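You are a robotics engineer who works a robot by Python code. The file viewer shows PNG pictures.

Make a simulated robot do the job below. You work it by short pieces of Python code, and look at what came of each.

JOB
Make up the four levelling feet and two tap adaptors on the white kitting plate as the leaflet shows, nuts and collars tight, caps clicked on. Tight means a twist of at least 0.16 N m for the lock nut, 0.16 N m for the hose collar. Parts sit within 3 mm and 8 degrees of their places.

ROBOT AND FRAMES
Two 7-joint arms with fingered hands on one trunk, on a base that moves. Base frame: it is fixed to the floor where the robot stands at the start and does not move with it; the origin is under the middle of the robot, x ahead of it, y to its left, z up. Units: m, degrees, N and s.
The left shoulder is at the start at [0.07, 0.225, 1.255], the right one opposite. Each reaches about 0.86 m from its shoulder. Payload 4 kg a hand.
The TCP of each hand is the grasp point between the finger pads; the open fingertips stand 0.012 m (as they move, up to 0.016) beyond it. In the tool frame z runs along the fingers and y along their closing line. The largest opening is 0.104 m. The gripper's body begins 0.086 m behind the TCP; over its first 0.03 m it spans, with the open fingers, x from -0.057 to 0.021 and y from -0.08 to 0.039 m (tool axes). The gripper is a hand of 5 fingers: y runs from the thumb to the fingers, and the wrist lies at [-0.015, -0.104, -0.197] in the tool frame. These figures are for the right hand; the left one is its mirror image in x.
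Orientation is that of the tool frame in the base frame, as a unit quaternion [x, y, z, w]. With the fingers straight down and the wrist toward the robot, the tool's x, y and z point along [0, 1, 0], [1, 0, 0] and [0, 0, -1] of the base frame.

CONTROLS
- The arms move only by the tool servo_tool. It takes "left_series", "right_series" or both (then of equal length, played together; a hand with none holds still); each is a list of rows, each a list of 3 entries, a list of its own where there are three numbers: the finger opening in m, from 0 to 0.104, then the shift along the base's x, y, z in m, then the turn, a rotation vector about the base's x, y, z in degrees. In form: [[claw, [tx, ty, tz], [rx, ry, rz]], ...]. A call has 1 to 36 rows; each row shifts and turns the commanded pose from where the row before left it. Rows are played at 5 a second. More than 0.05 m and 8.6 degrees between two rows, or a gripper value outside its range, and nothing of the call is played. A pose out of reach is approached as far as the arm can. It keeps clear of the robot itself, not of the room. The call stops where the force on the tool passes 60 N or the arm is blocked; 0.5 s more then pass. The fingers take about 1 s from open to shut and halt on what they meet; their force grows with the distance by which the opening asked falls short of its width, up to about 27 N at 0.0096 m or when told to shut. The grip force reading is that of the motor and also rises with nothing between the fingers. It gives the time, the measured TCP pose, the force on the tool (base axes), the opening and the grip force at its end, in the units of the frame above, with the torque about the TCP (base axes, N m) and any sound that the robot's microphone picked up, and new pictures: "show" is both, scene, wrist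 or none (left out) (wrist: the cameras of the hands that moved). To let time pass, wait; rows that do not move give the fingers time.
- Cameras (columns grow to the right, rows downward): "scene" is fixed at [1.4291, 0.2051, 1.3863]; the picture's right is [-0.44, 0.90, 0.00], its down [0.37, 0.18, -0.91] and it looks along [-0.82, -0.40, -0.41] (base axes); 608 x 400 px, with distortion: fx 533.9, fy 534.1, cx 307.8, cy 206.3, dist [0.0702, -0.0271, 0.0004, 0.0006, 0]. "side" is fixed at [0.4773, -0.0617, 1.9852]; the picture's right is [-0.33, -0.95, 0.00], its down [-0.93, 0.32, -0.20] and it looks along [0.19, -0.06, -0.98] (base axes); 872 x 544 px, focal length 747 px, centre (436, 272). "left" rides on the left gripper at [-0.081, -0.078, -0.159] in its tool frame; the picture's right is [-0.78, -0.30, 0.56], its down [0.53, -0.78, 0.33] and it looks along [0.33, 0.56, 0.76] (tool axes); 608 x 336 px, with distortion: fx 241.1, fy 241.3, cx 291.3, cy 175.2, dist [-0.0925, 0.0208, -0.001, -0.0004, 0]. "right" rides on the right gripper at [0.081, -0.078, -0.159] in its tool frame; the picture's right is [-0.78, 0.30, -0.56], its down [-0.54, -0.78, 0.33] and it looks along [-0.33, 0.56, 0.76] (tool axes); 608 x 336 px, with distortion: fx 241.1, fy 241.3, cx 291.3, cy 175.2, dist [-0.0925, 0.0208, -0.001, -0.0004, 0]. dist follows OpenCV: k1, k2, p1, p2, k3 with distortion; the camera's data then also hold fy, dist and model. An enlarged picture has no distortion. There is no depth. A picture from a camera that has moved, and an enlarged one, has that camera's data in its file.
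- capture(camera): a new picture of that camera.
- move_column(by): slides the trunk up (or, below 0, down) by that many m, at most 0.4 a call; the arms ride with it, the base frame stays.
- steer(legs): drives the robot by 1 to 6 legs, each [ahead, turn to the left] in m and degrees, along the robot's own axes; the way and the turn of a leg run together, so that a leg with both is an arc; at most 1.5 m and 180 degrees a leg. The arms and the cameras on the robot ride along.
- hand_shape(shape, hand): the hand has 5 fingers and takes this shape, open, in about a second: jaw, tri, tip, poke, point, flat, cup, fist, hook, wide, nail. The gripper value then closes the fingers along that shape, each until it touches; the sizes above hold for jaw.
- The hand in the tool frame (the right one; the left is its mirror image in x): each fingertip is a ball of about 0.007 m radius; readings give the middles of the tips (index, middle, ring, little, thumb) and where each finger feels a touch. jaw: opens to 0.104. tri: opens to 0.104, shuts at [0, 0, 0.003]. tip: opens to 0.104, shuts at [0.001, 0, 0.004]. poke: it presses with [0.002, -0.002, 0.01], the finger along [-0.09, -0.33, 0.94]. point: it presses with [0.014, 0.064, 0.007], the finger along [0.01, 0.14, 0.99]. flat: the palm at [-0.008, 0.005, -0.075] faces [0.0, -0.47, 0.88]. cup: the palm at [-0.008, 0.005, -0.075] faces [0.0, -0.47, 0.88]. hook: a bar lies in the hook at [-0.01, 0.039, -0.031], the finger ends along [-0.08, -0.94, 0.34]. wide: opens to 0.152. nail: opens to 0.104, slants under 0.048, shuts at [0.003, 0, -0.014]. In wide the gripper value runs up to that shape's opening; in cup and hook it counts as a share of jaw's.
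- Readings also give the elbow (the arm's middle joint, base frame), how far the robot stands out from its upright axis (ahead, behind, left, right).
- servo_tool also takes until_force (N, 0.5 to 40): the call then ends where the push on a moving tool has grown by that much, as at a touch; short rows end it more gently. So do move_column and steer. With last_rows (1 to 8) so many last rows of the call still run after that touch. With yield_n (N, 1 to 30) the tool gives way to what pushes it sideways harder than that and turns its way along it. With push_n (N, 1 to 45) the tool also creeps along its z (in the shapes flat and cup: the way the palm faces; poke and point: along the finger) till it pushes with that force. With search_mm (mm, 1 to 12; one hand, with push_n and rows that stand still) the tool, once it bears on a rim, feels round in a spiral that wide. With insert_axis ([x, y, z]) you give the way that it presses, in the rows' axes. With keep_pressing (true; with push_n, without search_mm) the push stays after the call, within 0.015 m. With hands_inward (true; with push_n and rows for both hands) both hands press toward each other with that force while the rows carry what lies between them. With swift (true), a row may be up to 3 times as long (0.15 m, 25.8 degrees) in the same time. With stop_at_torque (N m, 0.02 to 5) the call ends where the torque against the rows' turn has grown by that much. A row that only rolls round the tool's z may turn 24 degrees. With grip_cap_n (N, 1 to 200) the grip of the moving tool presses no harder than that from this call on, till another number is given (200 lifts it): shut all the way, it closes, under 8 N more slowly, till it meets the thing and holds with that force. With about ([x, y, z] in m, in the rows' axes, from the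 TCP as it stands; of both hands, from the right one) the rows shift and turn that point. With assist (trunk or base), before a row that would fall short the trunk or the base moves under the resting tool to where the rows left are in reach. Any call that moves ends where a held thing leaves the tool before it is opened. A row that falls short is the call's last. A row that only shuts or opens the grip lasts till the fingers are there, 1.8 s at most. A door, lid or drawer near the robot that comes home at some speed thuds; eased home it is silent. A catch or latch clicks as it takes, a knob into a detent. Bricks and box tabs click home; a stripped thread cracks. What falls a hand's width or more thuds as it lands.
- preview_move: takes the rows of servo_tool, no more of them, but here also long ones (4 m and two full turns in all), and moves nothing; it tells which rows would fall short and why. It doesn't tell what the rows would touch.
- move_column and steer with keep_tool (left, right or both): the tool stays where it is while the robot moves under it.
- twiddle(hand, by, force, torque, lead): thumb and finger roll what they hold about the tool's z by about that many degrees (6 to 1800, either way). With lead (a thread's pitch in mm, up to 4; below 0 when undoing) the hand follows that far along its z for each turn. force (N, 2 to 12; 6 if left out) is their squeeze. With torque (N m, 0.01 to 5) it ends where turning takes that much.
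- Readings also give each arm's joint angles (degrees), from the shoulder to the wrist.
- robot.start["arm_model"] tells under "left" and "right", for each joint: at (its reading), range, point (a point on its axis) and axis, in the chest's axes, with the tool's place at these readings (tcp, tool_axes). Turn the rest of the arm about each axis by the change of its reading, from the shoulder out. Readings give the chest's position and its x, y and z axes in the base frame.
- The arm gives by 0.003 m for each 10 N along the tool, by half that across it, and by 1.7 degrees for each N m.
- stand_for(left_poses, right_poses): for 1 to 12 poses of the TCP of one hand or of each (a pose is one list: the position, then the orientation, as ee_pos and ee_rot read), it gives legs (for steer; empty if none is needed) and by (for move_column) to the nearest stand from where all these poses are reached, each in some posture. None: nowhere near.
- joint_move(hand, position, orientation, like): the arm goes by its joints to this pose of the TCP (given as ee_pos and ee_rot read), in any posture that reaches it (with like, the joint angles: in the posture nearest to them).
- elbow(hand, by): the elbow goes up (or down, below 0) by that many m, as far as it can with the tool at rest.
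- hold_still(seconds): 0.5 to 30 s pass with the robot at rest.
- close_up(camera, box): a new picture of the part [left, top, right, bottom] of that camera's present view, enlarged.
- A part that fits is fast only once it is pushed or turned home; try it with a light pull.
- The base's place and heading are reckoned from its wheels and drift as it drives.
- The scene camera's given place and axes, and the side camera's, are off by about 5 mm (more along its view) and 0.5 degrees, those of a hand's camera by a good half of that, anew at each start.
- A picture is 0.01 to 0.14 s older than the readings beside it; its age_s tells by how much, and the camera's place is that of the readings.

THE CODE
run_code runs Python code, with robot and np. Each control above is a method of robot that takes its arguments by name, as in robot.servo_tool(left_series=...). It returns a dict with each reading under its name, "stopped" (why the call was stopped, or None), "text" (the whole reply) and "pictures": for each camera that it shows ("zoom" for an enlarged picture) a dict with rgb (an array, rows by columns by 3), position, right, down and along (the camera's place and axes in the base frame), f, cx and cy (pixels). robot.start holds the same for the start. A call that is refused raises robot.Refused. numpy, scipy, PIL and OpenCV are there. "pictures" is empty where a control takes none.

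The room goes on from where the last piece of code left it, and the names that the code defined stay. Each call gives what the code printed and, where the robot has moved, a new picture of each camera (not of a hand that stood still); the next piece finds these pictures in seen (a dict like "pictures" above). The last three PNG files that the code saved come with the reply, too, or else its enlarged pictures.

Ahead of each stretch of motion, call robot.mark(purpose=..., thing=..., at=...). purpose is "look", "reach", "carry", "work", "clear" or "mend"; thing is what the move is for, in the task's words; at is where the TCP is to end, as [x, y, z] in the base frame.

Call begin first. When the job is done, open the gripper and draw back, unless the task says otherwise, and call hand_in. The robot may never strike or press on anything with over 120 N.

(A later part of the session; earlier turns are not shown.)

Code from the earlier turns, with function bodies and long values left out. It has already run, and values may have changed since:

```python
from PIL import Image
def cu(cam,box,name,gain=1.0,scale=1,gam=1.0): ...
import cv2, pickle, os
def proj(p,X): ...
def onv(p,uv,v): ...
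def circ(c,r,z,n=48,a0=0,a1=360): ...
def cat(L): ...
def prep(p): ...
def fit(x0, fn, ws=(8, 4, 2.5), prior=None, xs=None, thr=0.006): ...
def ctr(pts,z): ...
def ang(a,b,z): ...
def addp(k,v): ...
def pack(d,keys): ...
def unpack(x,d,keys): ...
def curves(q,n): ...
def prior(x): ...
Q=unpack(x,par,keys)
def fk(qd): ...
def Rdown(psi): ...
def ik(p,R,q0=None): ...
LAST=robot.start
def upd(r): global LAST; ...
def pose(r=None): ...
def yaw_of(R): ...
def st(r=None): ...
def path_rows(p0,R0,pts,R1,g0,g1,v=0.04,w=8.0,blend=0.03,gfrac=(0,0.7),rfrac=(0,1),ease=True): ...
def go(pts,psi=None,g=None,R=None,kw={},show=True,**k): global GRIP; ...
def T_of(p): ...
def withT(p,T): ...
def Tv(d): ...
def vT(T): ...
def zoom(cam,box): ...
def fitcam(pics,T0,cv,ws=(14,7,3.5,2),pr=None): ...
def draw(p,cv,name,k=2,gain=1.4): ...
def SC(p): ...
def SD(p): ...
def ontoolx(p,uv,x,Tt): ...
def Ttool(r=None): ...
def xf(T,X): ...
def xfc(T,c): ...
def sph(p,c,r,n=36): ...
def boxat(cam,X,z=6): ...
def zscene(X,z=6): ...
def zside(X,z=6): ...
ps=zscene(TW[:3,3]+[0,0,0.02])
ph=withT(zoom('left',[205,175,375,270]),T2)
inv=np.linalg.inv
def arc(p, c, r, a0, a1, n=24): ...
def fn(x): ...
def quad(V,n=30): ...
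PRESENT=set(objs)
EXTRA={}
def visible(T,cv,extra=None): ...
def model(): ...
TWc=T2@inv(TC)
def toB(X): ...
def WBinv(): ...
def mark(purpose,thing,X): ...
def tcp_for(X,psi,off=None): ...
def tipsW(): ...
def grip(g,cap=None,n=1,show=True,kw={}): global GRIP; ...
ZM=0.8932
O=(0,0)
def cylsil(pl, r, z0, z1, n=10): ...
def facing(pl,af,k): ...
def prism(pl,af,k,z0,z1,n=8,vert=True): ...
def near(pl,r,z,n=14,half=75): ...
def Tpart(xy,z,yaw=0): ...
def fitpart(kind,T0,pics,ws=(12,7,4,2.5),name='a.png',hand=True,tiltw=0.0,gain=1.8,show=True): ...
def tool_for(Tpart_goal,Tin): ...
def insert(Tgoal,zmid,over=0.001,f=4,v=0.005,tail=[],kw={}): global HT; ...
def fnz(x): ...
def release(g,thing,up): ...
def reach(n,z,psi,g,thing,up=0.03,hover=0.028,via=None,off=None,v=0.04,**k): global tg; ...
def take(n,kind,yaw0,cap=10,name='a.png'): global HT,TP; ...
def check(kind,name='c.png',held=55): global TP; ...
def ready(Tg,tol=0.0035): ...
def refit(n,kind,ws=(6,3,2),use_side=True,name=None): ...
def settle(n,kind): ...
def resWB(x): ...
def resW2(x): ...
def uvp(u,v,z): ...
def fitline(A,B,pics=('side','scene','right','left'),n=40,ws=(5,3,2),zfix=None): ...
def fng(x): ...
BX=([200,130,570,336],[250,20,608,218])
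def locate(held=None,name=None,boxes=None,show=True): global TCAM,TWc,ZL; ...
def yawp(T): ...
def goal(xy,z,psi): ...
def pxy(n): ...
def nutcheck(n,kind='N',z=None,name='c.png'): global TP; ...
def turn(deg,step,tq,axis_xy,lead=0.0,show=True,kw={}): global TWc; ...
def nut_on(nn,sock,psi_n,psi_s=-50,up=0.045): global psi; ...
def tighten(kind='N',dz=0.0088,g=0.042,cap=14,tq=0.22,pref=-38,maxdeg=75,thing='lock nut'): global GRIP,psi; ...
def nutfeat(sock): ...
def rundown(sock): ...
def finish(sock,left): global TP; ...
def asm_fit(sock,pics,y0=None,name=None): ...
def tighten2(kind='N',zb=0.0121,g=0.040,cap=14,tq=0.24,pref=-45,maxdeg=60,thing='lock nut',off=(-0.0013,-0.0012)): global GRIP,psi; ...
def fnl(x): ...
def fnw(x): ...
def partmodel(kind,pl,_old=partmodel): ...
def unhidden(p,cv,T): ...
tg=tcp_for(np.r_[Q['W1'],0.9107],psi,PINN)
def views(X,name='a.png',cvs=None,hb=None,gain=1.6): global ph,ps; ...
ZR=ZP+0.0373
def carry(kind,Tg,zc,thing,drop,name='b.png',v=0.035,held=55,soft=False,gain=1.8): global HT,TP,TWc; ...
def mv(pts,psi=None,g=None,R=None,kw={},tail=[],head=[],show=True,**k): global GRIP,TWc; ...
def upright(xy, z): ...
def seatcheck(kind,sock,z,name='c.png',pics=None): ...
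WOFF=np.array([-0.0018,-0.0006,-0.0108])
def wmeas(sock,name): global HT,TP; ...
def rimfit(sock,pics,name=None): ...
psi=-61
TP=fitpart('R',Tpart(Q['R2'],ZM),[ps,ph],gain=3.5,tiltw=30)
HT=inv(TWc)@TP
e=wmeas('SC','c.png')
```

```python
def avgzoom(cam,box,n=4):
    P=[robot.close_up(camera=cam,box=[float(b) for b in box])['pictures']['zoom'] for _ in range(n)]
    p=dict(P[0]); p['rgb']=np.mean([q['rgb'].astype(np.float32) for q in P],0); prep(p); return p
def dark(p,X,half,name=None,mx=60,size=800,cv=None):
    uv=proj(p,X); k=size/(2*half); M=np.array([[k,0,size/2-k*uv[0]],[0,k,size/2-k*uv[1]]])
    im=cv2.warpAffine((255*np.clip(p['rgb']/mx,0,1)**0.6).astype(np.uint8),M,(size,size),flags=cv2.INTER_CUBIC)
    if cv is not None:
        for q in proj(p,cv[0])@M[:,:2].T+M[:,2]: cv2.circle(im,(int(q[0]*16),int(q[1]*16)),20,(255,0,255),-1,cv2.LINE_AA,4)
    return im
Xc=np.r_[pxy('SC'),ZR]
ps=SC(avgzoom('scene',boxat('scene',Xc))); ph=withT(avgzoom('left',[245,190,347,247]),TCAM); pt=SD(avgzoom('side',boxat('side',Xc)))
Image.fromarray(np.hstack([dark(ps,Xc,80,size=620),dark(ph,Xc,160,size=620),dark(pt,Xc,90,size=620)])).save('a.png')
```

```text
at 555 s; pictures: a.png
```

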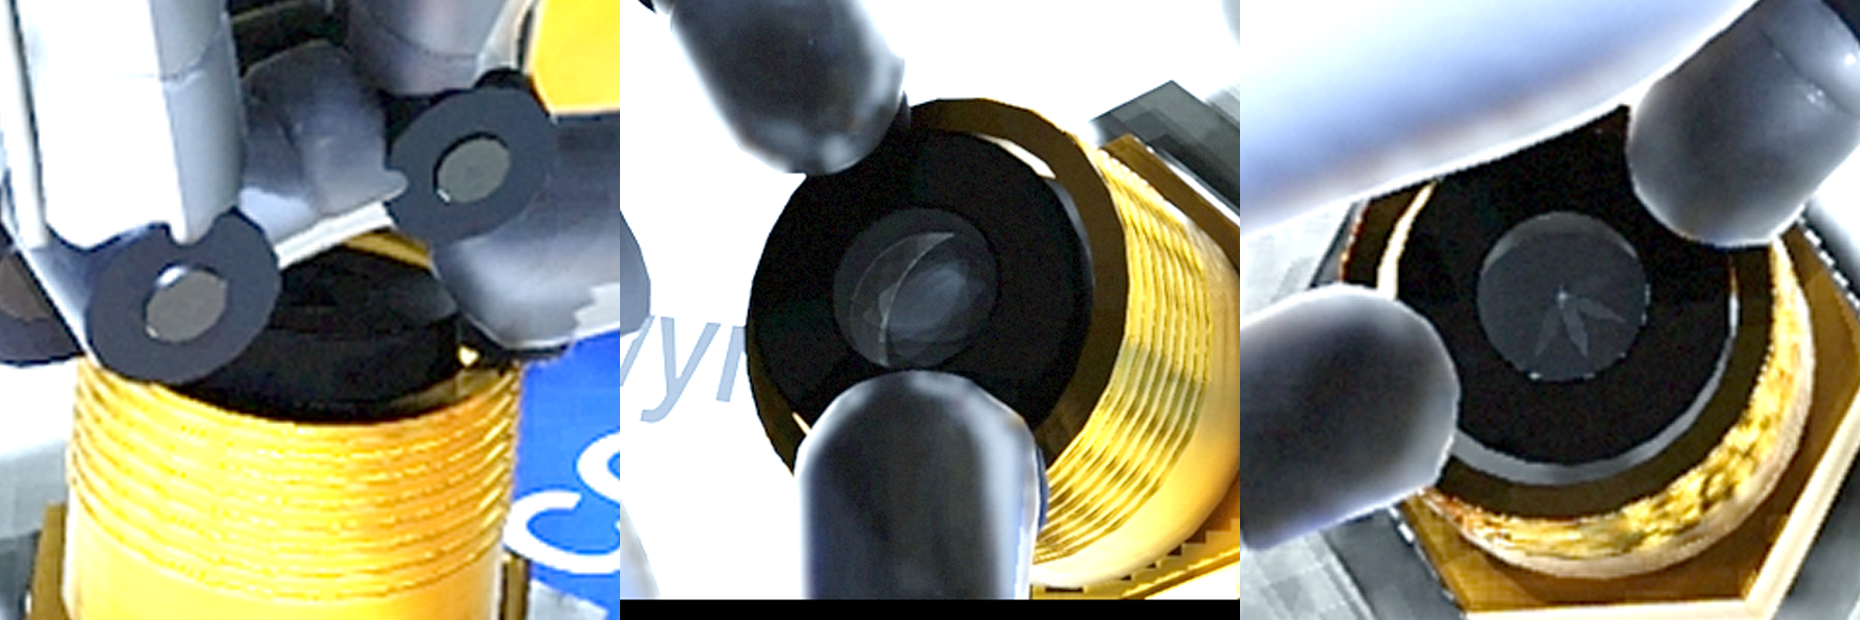

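```python
def wfit(T0,sock,pics,name='a.png',ws=(10,6,4,2.5)):
    def ok(p,c):
        o=p['position']; t=(ZR-c[0][:,2])/(o[2]-c[0][:,2]); X=c[0]+(o-c[0])*t[:,None]; k=(t<0)|(np.linalg.norm(X[:,:2]-pxy(sock),axis=1)<0.0119); return k&unhidden(p,c,None)
    T=T0
    for rep in range(2):
        loc=[]
        for p in pics:
            pl=xf(inv(T),p['position']); c=cat([circ(O,.0115,.0049,60),circ(O,.0058,.0049,40),near(pl,.0115,0,20,70)]); k=ok(p,xfc(T,c)); loc.append((c[0][k],c[1][k]))
        fn=lambda d:[(p,xfc(T@Tv(np.r_[d,0]),c)) for p,c in zip(pics,loc)]
        d,med,fr=fit(np.zeros(5),fn,ws=ws if rep==0 else ws[-2:],xs=np.r_[[1e-3]*3,.03,.03],thr=0.002); it=fn(d); T=T@Tv(np.r_[d,0])
    print('washer centre off rim',((xf(T,[0,0,.00245])-np.r_[pxy(sock),ZR])*1000).round(1),'tilt',np.degrees(T[:2,2]).round(1),round(med,2),round(fr,2))
    if name: Image.fromarray(np.hstack([dark(p,np.r_[pxy(sock),ZR],h,size=620,cv=c) for (p,c),h in zip(it,(80,160,90))])).save(name)
    return T
T0=Tv(np.r_[pxy('SC')+[0.0015,-0.0005],ZR-0.002,0,np.radians(-15),0])
TP=wfit(T0,'SC',[ps,ph,pt]); d=rimfit('SC',[ps,ph,pt],'b.png')
```

```text
washer centre off rim [ 0.8 -1.1 -0.4] tilt [-13.4  -3.1] 0.36 0.83
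rim shift mm [ 0.21 -0.38] 0.46 0.74
at 555 s; pictures: a.png, b.png
```

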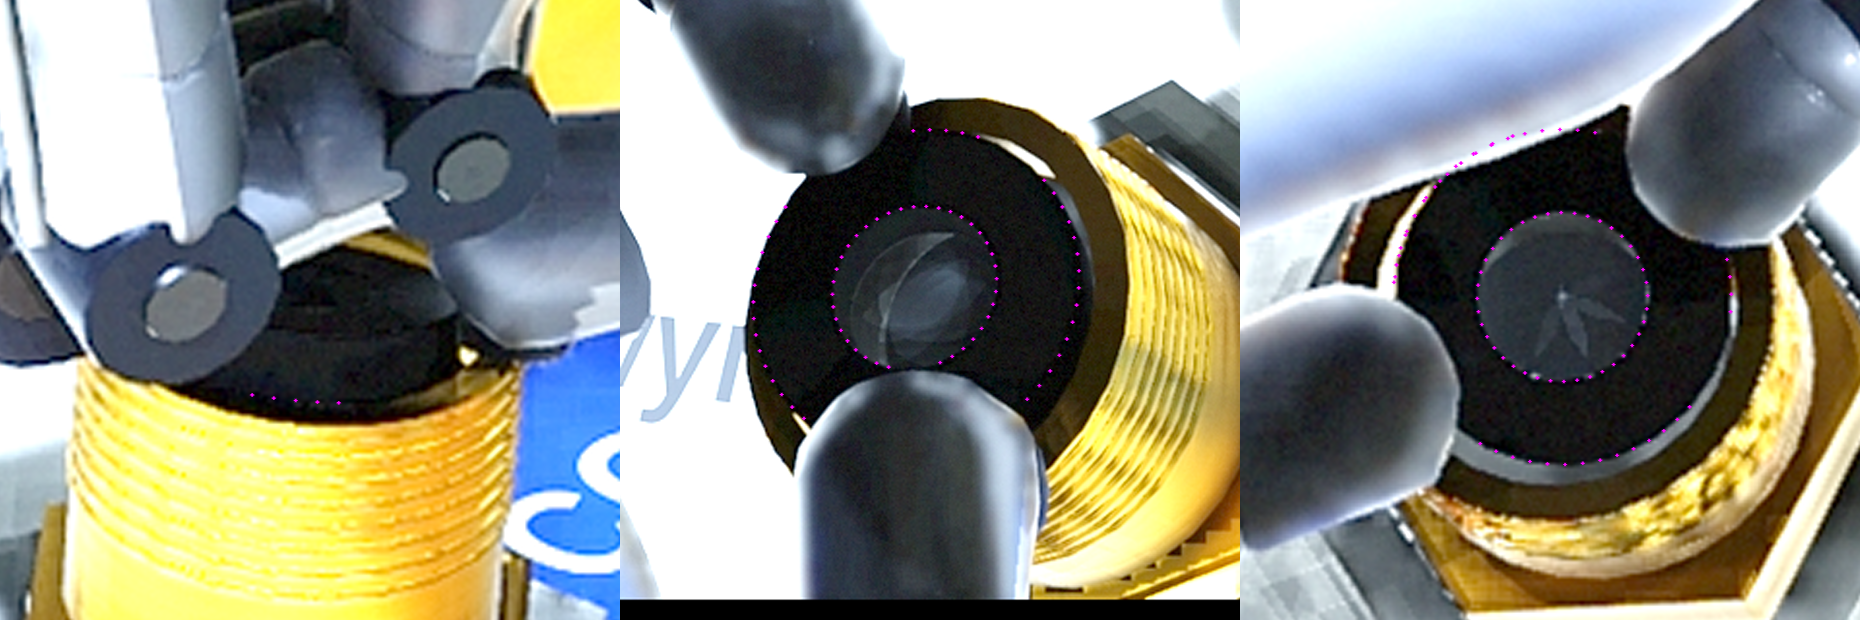

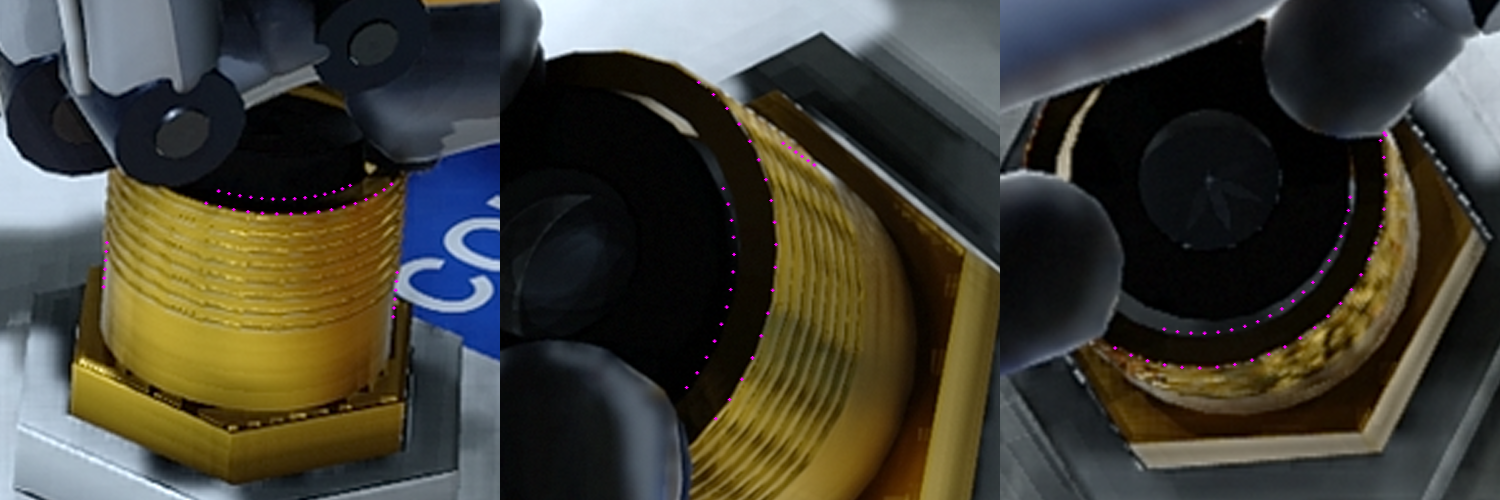

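```python
names=['mark','mv','grip','locate','views','zside','zscene','avgzoom','boxat','fitpart','Tpart','tcp_for','reach','take','carry','goal','upright','ready','insert','check','release','turn','tighten2','nutcheck','wmeas','wfit','seatcheck','rimfit','asm_fit','st','upd','cu','yawp','pxy','refit']
st()
X=np.r_[pxy('SC'),ZR]
ps=SC(avgzoom('scene',boxat('scene',X)))
ph=withT(avgzoom('left',[215,170,355,247]),TCAM)
pt=SD(avgzoom('side',boxat('side',X)))
Tw=wfit(TP,'SC',[ps,ph,pt])
print(TWc)
```

```text
t 554.4 pos [0.7041 0.0272 0.9373] yaw -70.23 z [-0.0984 -0.0516 -0.9938] F [-0.6, 1.0, -0.4] M [0.02, -0.02, 0.01] w 0.0149 gf 3.4 stop None
    ["left joints allow a turn about the tool's z of: [160.0, -10.0]"]
washer centre off rim [ 0.7 -1.1 -0.3] tilt [-12.6  -3.7] 0.33 0.87
[[ 0.9457  0.3087 -0.1021  0.7064]
 [ 0.3053 -0.951  -0.0482  0.0071]
 [-0.112   0.0144 -0.9936  0.9367]
 [ 0.      0.      0.      1.    ]]
at 555 s; pictures: a.png
```

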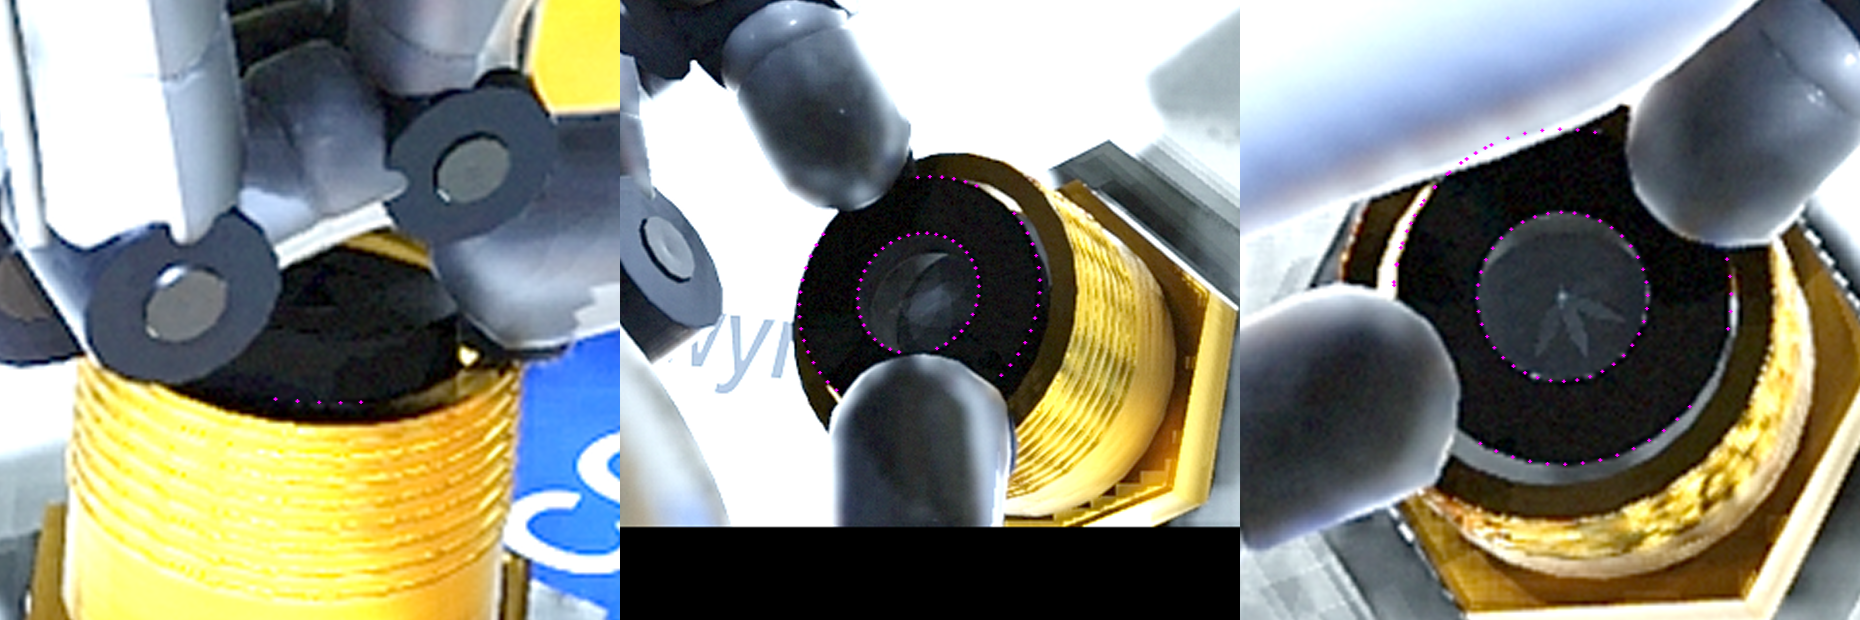

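```python
t=TWc[:3,3]+[-0.0011,0.0007,0]
mark('carry','washer',t)
mv([t],v=0.001,ease=False)
locate(held=45)
X=np.r_[pxy('SC'),ZR]
ps=SC(avgzoom('scene',boxat('scene',X)))
ph=withT(avgzoom('left',[215,170,355,247]),TCAM)
pt=SD(avgzoom('side',boxat('side',X)))
T0=Tw.copy(); T0[:3,3]+=[-0.001,0.0006,0]
Tw=wfit(T0,'SC',[ps,ph,pt]); rimfit('SC',[ps,ph,pt]); print(LAST.get('left_touch'))
```

```text
rows 2 t 555.7 pos [0.7035 0.0265 0.9374] yaw -70.23 z [-0.0984 -0.0516 -0.9938] F [0.2, -0.6, 0.1] M [0.01, 0.02, 0.02] w 0.0149 gf 3.7 stop None
    ["left joints allow a turn about the tool's z of: [160.0, -10.0]"]
loc n=538 med 0.15 fr 0.96 tool [0.7051 0.0079 0.9368] yaw -72.04 [-0.1021 -0.0476 -0.9936] vs reading [-0.8 -0.4  0.1] [ 0.03  0.   -0.01] vs commanded [-0.1  0.   0. ]
washer centre off rim [-0.4 -0.4 -0.5] tilt [-12.7  -4.2] 0.34 0.89
rim shift mm [ 0.25 -0.43] 0.4 0.68
[[0.0008, 0.0104, -0.0071], None, None, None, [0.001, -0.0119, -0.0066]]
at 556 s; pictures: scene, side, a.png
```

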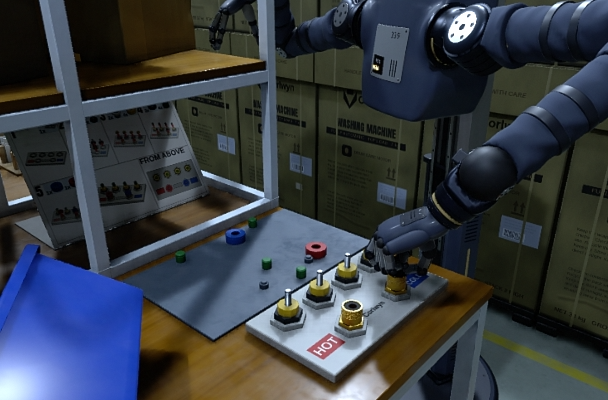

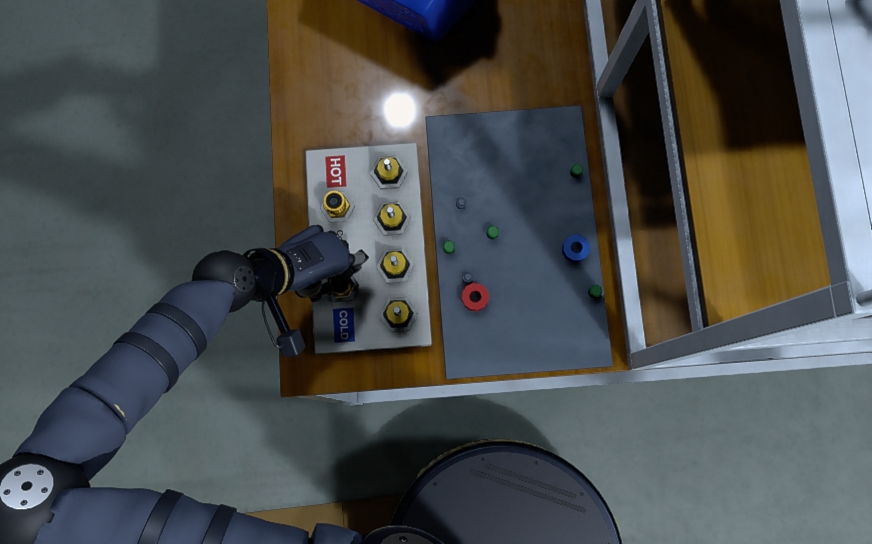

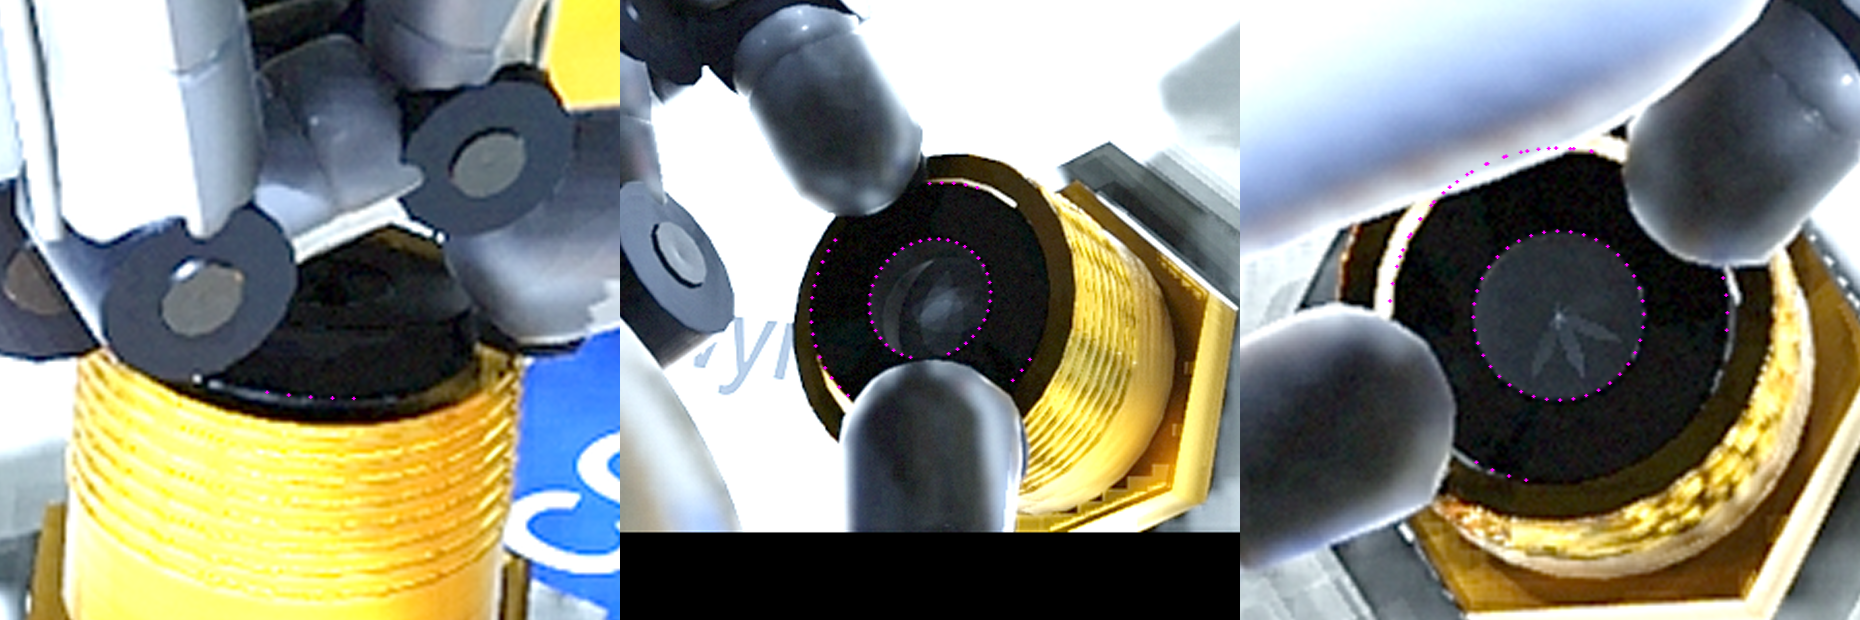

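```python
release(0.030,'washer',0.03)
st()
locate(held=45)
ps=SC(avgzoom('scene',boxat('scene',X)))
ph=withT(avgzoom('left',[215,170,355,247]),TCAM)
pt=SD(avgzoom('side',boxat('side',X)))
d=seatcheck('R','SC',ZR-0.0052,pics=[ps,ph,pt],name=None)
Tw=wfit(Tpart(pxy('SC'),ZR-0.0052),'SC',[ps,ph,pt])
```

```text
t 557.1 pos [0.7034 0.0265 0.9373] yaw -70.23 z [-0.0984 -0.0516 -0.9938] F [0.3, -0.7, -0.5] M [0.04, 0.01, 0.01] w 0.0308 gf 0.1 stop None
    ["left joints allow a turn about the tool's z of: [160.0, -10.0]"]
loc n=537 med 0.15 fr 0.95 tool [0.7051 0.0079 0.9366] yaw -72.04 [-0.1023 -0.0478 -0.9936] vs reading [-0.7 -0.3  0.1] [ 0.02 -0.01 -0.01] vs commanded [-0.  -0.  -0.1]
R SC off mm [ 0.3  0.2 -0.6] tilt [ 0.2 -3.9] 0.41 0.75
washer centre off rim [ 0.4  0.2 -3.3] tilt [-2.1  0.6] 0.41 0.81
at 557 s; pictures: scene, left, side, a.png
```

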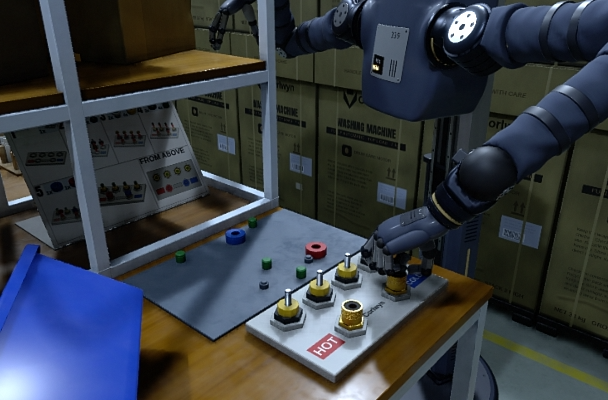

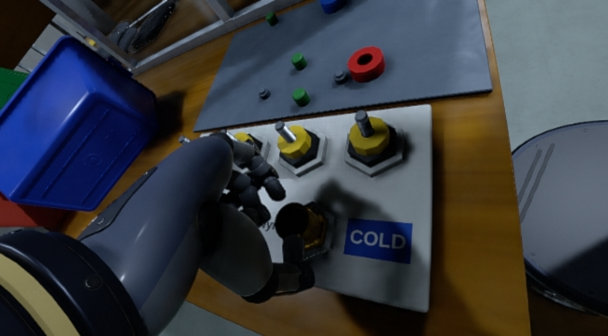

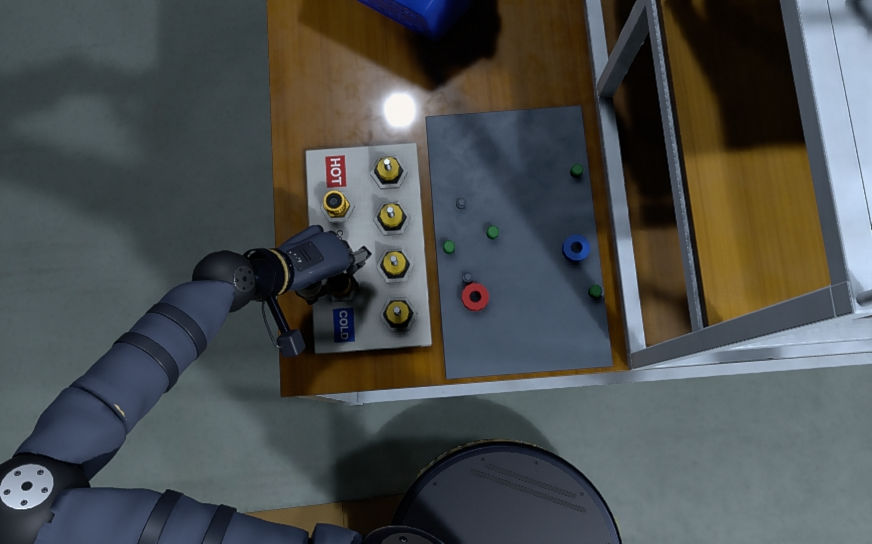

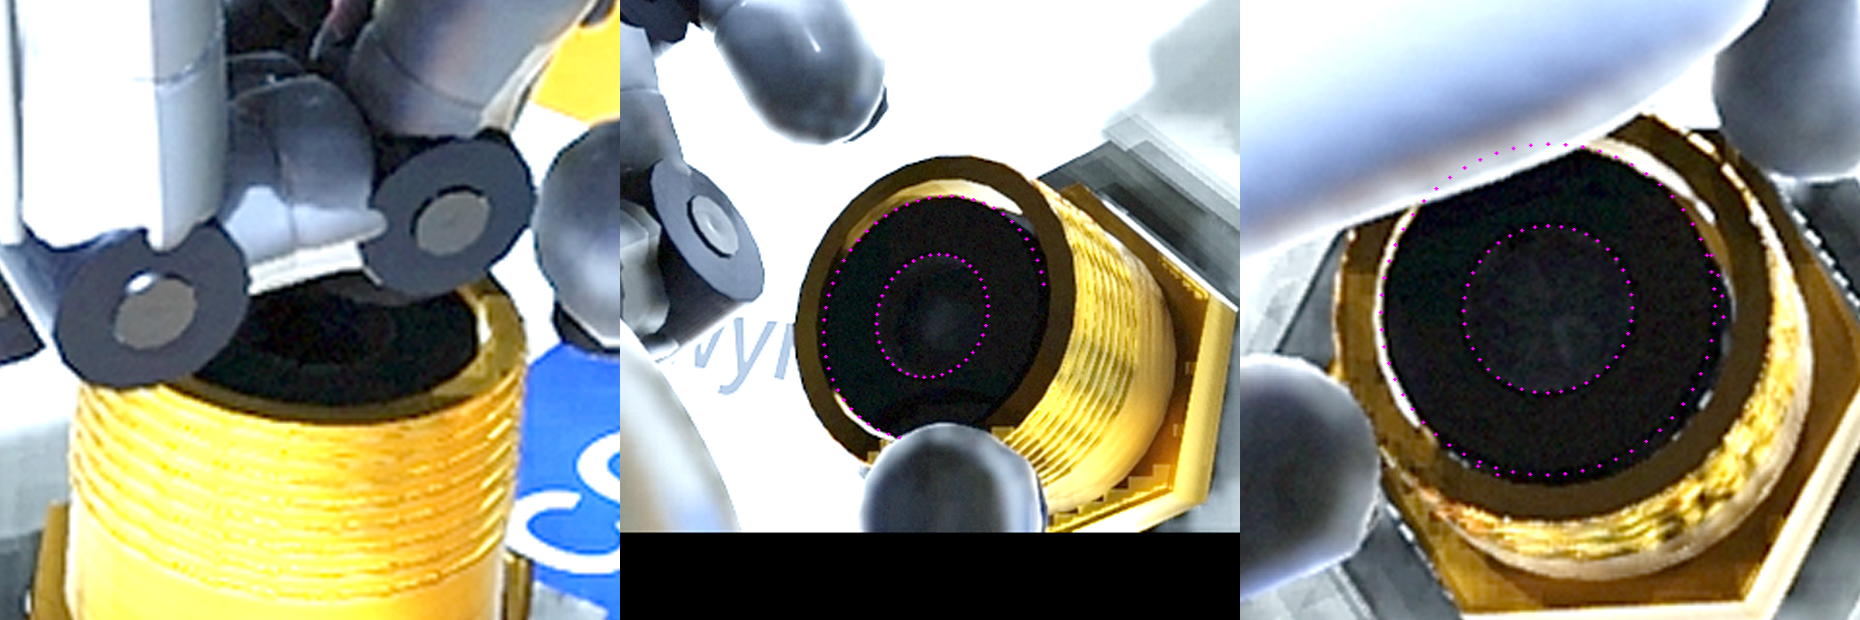

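```python
for k_ in Q: print(k_,np.round(Q[k_],4))
print(PRESENT, list(EXTRA.keys()))
ims=[]
for n in ['C1','C2','C3','C4']:
    X=np.r_[Q[n][:2],ZM+0.008]
    a=zscene(X); b=zside(X)
    ims.append(np.vstack([dark(a,X,70,mx=160,size=400),dark(b,X,110,mx=160,size=400)]))
Image.fromarray(np.hstack(ims)).save('a.png')
cu('scene',[20,95,220,255],'b.png',gain=2.5,scale=2)
```

```text
S1 [ 0.8458 -0.1126]
S2 [ 0.776  -0.0942]
S3 [ 0.7062 -0.0759]
S4 [ 0.6363 -0.0575]
SH [ 0.8197 -0.0228]
SC [0.7033 0.0079]
F1 [ 0.8598 -0.2426]
F2 [ 0.8071 -0.3359]
F3 [ 0.7618 -0.2526]
F4 [ 0.6409 -0.2701]
W1 [ 0.5676 -0.1385]
W2 [ 0.5363 -0.1807]
N1 [ 0.8121 -0.2006]
N2 [ 0.6753 -0.2125]
N3 [ 0.557  -0.2424]
N4 [ 0.5308 -0.3082]
C1 [ 0.7088 -0.1608]
C2 [ 0.7089 -0.23  ]
C3 [ 0.7575 -0.3835]
C4 [ 0.5751 -0.3421]
red [ 0.6249 -0.1721]
blue [ 0.6451 -0.3384]
A1 [ 0.7427 -0.189 ]
A2 [ 0.7467 -0.3362]
R1 [ 0.857  -0.2931]
R2 [ 0.7004 -0.3528]
G1 [ 0.7677 -0.2018]
G2 [ 0.657  -0.1726]
H1 [ 0.9031 -0.0292]
H2 [ 0.8955 -0.0581]
H3 [ 0.8472 -0.0454]
H4 [ 0.8549 -0.0165]
K1 [0.6762 0.0306]
K2 [0.6685 0.0017]
K3 [0.6202 0.0144]
K4 [0.6279 0.0433]
yF1 [-2.861]
yF2 [56.2913]
yF3 [3.5015]
yF4 [45.6372]
yA1 [44.5594]
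yA2 [46.3939]
yN1 [7.1236]
yN2 [2.2968]
yN3 [16.226]
yN4 [3.8682]
yred [5.1687]
yblue [8.0907]
ys [-14.6732]
zp [0.9054]
zs [0.9129]
zm [0.8935]
sin [0.0394]
sout [0.0491]
ain [0.0353]
aout [0.0451]
zF [0.9452]
rF [0.004]
zFb [0.9093]
aF [0.0378]
zN [0.9051]
aN [0.0306]
rN [0.0053]
zC [0.9101]
rC [0.0068]
zW [0.9092]
rW [0.0116]
rWi [0.0069]
zR [0.8981]
rR [0.0115]
rRi [0.0058]
zK [0.9091]
aK [0.0387]
rK [0.0089]
zA [0.9305]
rAo [0.0151]
rAi [0.0122]
zAb [0.9063]
aA [0.0333]
camside [ 0.0007  0.0005  0.0018  0.0019  0.0033 -0.0017]
camscene [-0.0016 -0.0001 -0.0039 -0.0005  0.0067  0.    ]
camright [-0.0025  0.0004  0.0063  0.0038 -0.0015  0.0017]
camleft [ 0.0031 -0.0005 -0.003   0.0006 -0.0012  0.0006]
{'H', 'red', 'C3', 'C1', 'C2', 'C4', 'K', 'blue'} ['S2', 'S3', 'S4', 'SH', 'SC', 'mat', 'plate', 'G', 'S1']
at 557 s; pictures: a.png, b.png
```

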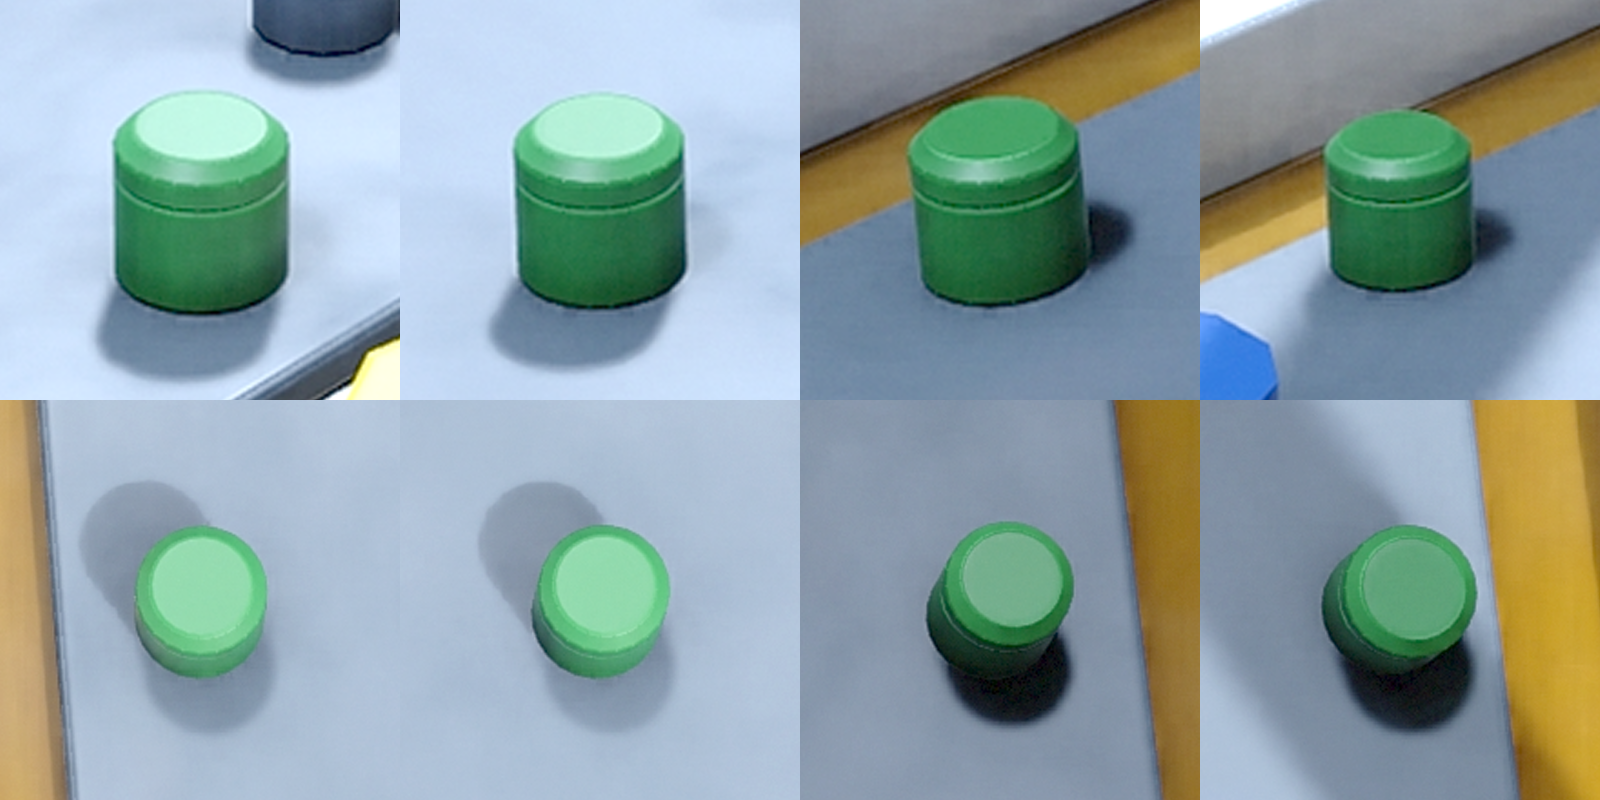

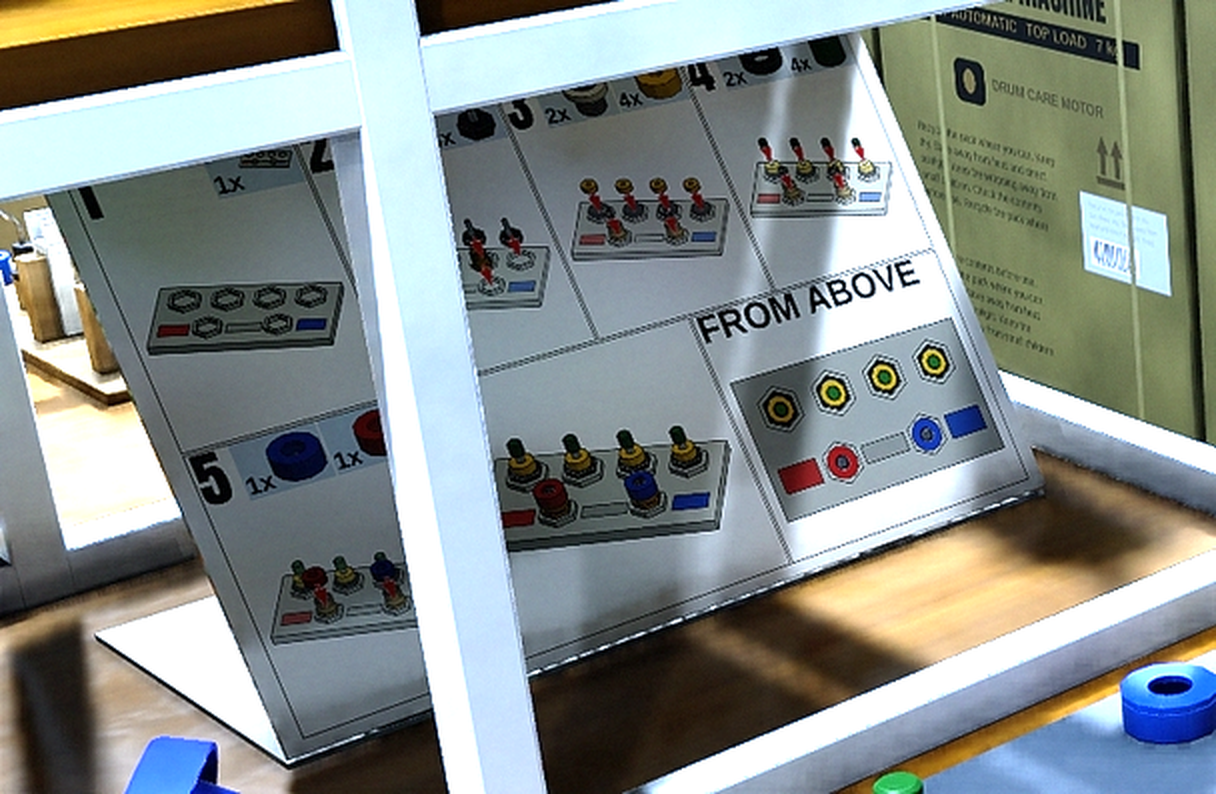

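```python
psi=-60
tg=tcp_for(np.r_[Q['C1'][:2],ZM+0.0095],psi)
p0=TWc[:3,3].copy()
mark('reach','cap',tg)
mv([np.r_[p0[:2],0.985],np.r_[tg[:2],0.985]],psi=psi,g=0.05,v=0.04,rfrac=(0.15,0.9),gfrac=(0.25,1),blend=0.025)
upd(robot.hand_shape(shape='tip',hand='left')); GRIP=0.104
mv([tg+[0,0,0.028]],psi=psi,g=0.036,v=0.015,gfrac=(0,0.7))
locate(boxes=BX)
views(np.r_[Q['C1'],ZM+0.02],name='a.png')
print(np.array(LAST['left_fingertips']))
```

```text
rows 7 t 559.0 pos [ 0.7125 -0.141   0.9851] yaw -58.31 z [ 0.0049 -0.0028 -1.    ] F [0.6, -0.5, 0.3] M [0.0, 0.01, 0.0] w 0.0504 gf 0.0 stop None
    ["left joints allow a turn about the tool's z of: [190.0, -140.0]"]
rows 5 t 561.5 pos [ 0.712  -0.1405  0.9365] yaw -58.31 z [ 0.0036 -0.0052 -1.    ] F [0.5, 0.1, -0.1] M [-0.01, 0.02, -0.01] w 0.038 gf 2.4 stop None
    ["left joints allow a turn about the tool's z of: [190.0, -140.0]"]
loc n=418 med 0.19 fr 0.95 tool [ 0.7093 -0.1617  0.9331] yaw -60.21 [ 0.001  -0.0043 -1.    ] vs reading [-0.9  0.3  0.3] [ 0.04 -0.04  0.  ] vs commanded [-0.2 -0.5 -1.1]
[[-0.0015  0.0244  0.0043]
 [ 0.0085 -0.0043 -0.047 ]
 [ 0.0244 -0.0077 -0.0546]
 [ 0.0365 -0.0075 -0.0626]
 [-0.0001 -0.0278  0.0033]]
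at 562 s; pictures: scene, left, side, a.png
```

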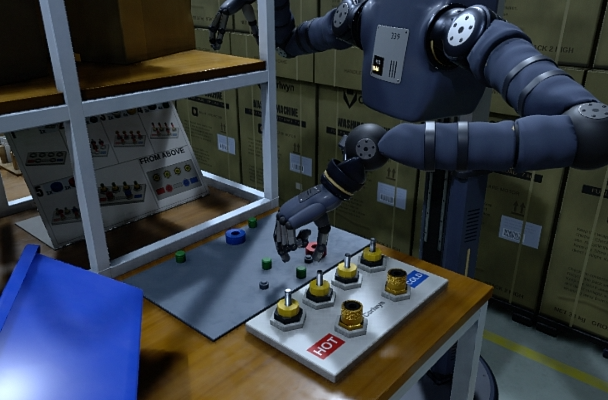

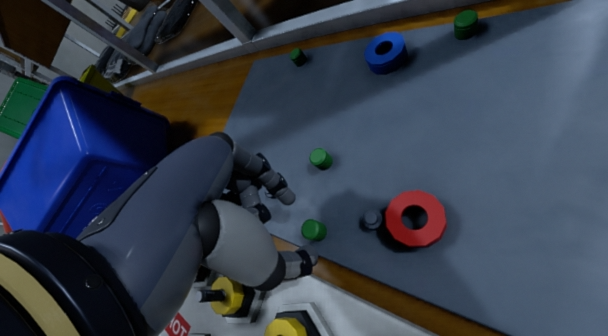

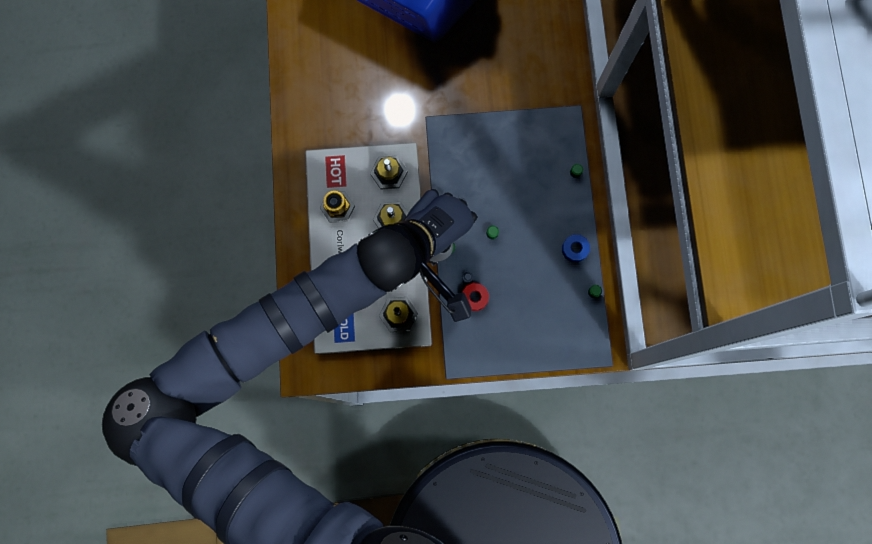

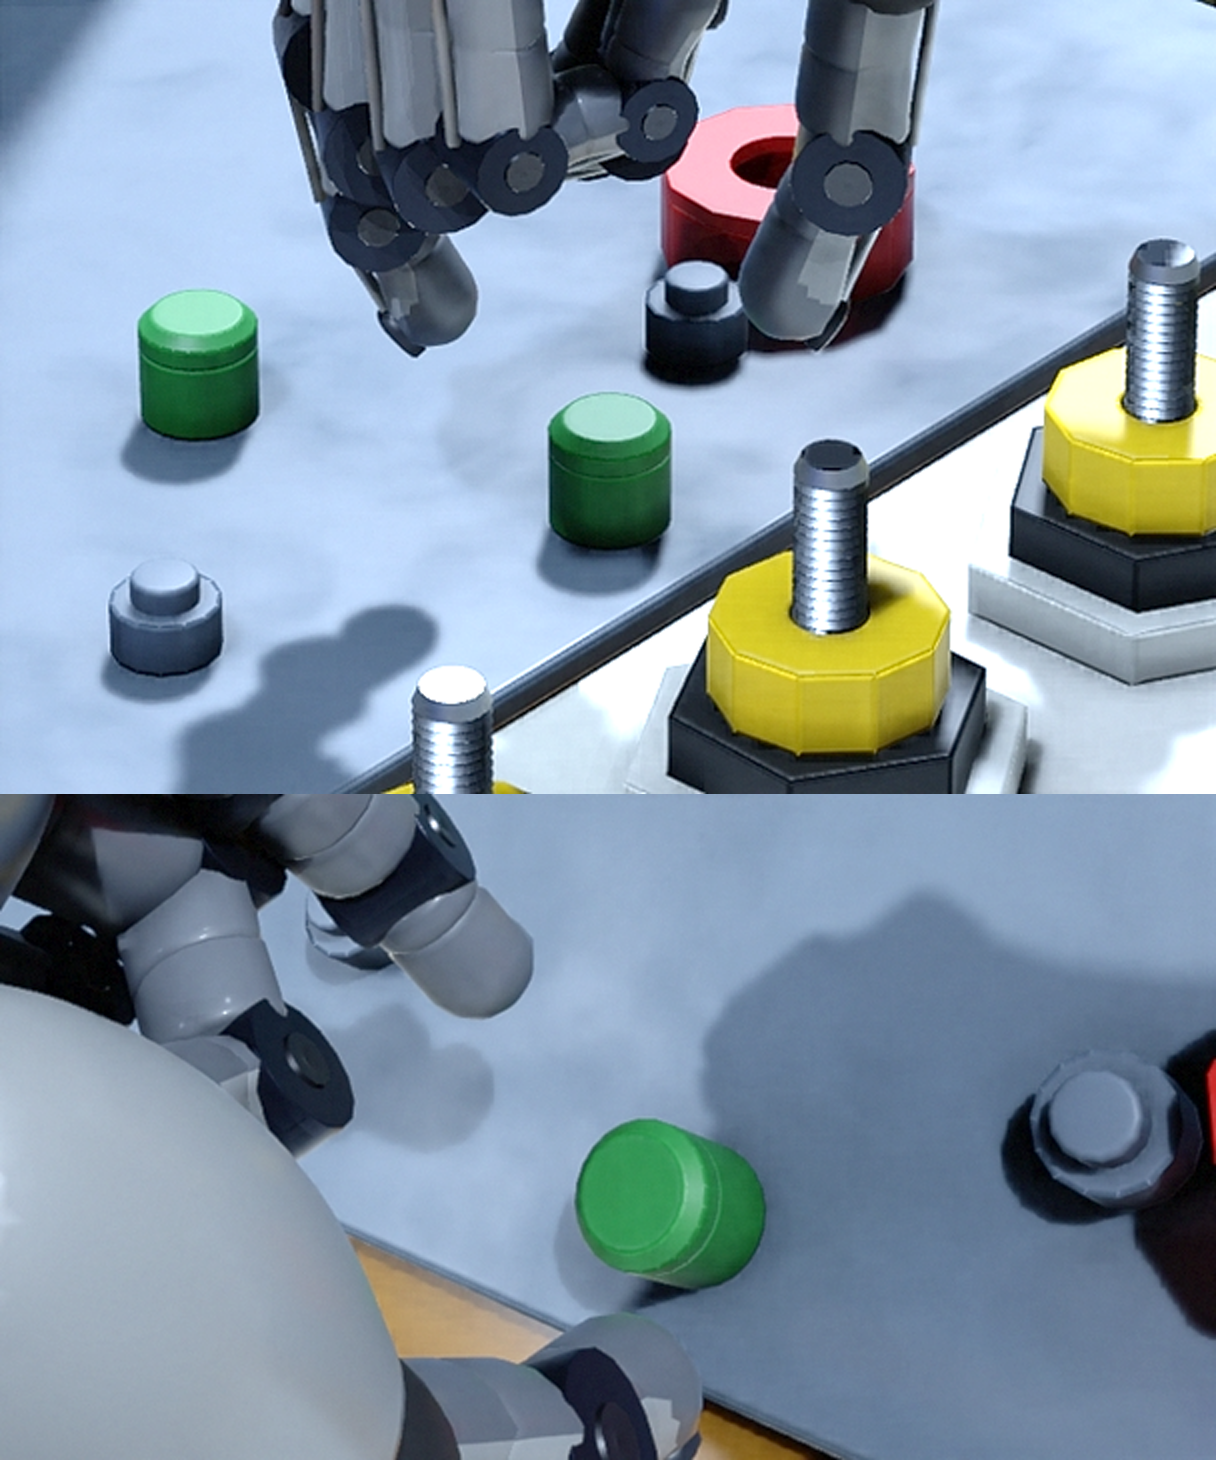

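```python
T=fitpart('C',Tpart(Q['C1'],ZM),[ps,ph],name=None,tiltw=100)
if np.linalg.norm(T[:2,3]-Q['C1'])<0.0015:
    tg=tcp_for(np.r_[(T[:2,3]+Q['C1'])/2,ZM+0.0095],psi)
    take('C1','C',0,cap=7.5)
    print(LAST.get('left_touch'))
```

```text
C bottom [ 0.7083 -0.1608  0.8928] yaw 0.0 tilt [ 0.4 -0.1] med 0.51 fr 0.75 in tool [-0.4 -1.4 40.3]
t 564.5 pos [ 0.713  -0.1405  0.908 ] yaw -57.84 z [-0.0041  0.0071 -1.    ] F [0.4, -0.3, -0.7] M [0.02, 0.02, -0.01] w 0.0129 gf 7.2 stop None
    ["left joints allow a turn about the tool's z of: [190.0, -90.0]"]
   tips [[-0.0012, 0.0133, 0.0045], [0.0003, -0.0134, 0.0026]]
loc n=334 med 0.15 fr 0.97 tool [ 0.7096 -0.1612  0.9062] yaw -59.85 [-0.005   0.0056 -1.    ] vs reading [-0.7  0.2  0.2] [-0.07 -0.02  0.09] vs commanded [ 0.2 -0.   0. ]
C bottom [ 0.708  -0.1614  0.8941] yaw 0.0 tilt [ 1.9 -1.7] med 0.41 fr 0.88 in tool [-1.5 -0.5 12.1]
[[0.0004, 0.0078, 0.0031], None, None, None, [-0.0014, -0.0092, 0.0019]]
at 565 s; pictures: scene, left, side, a.png
```

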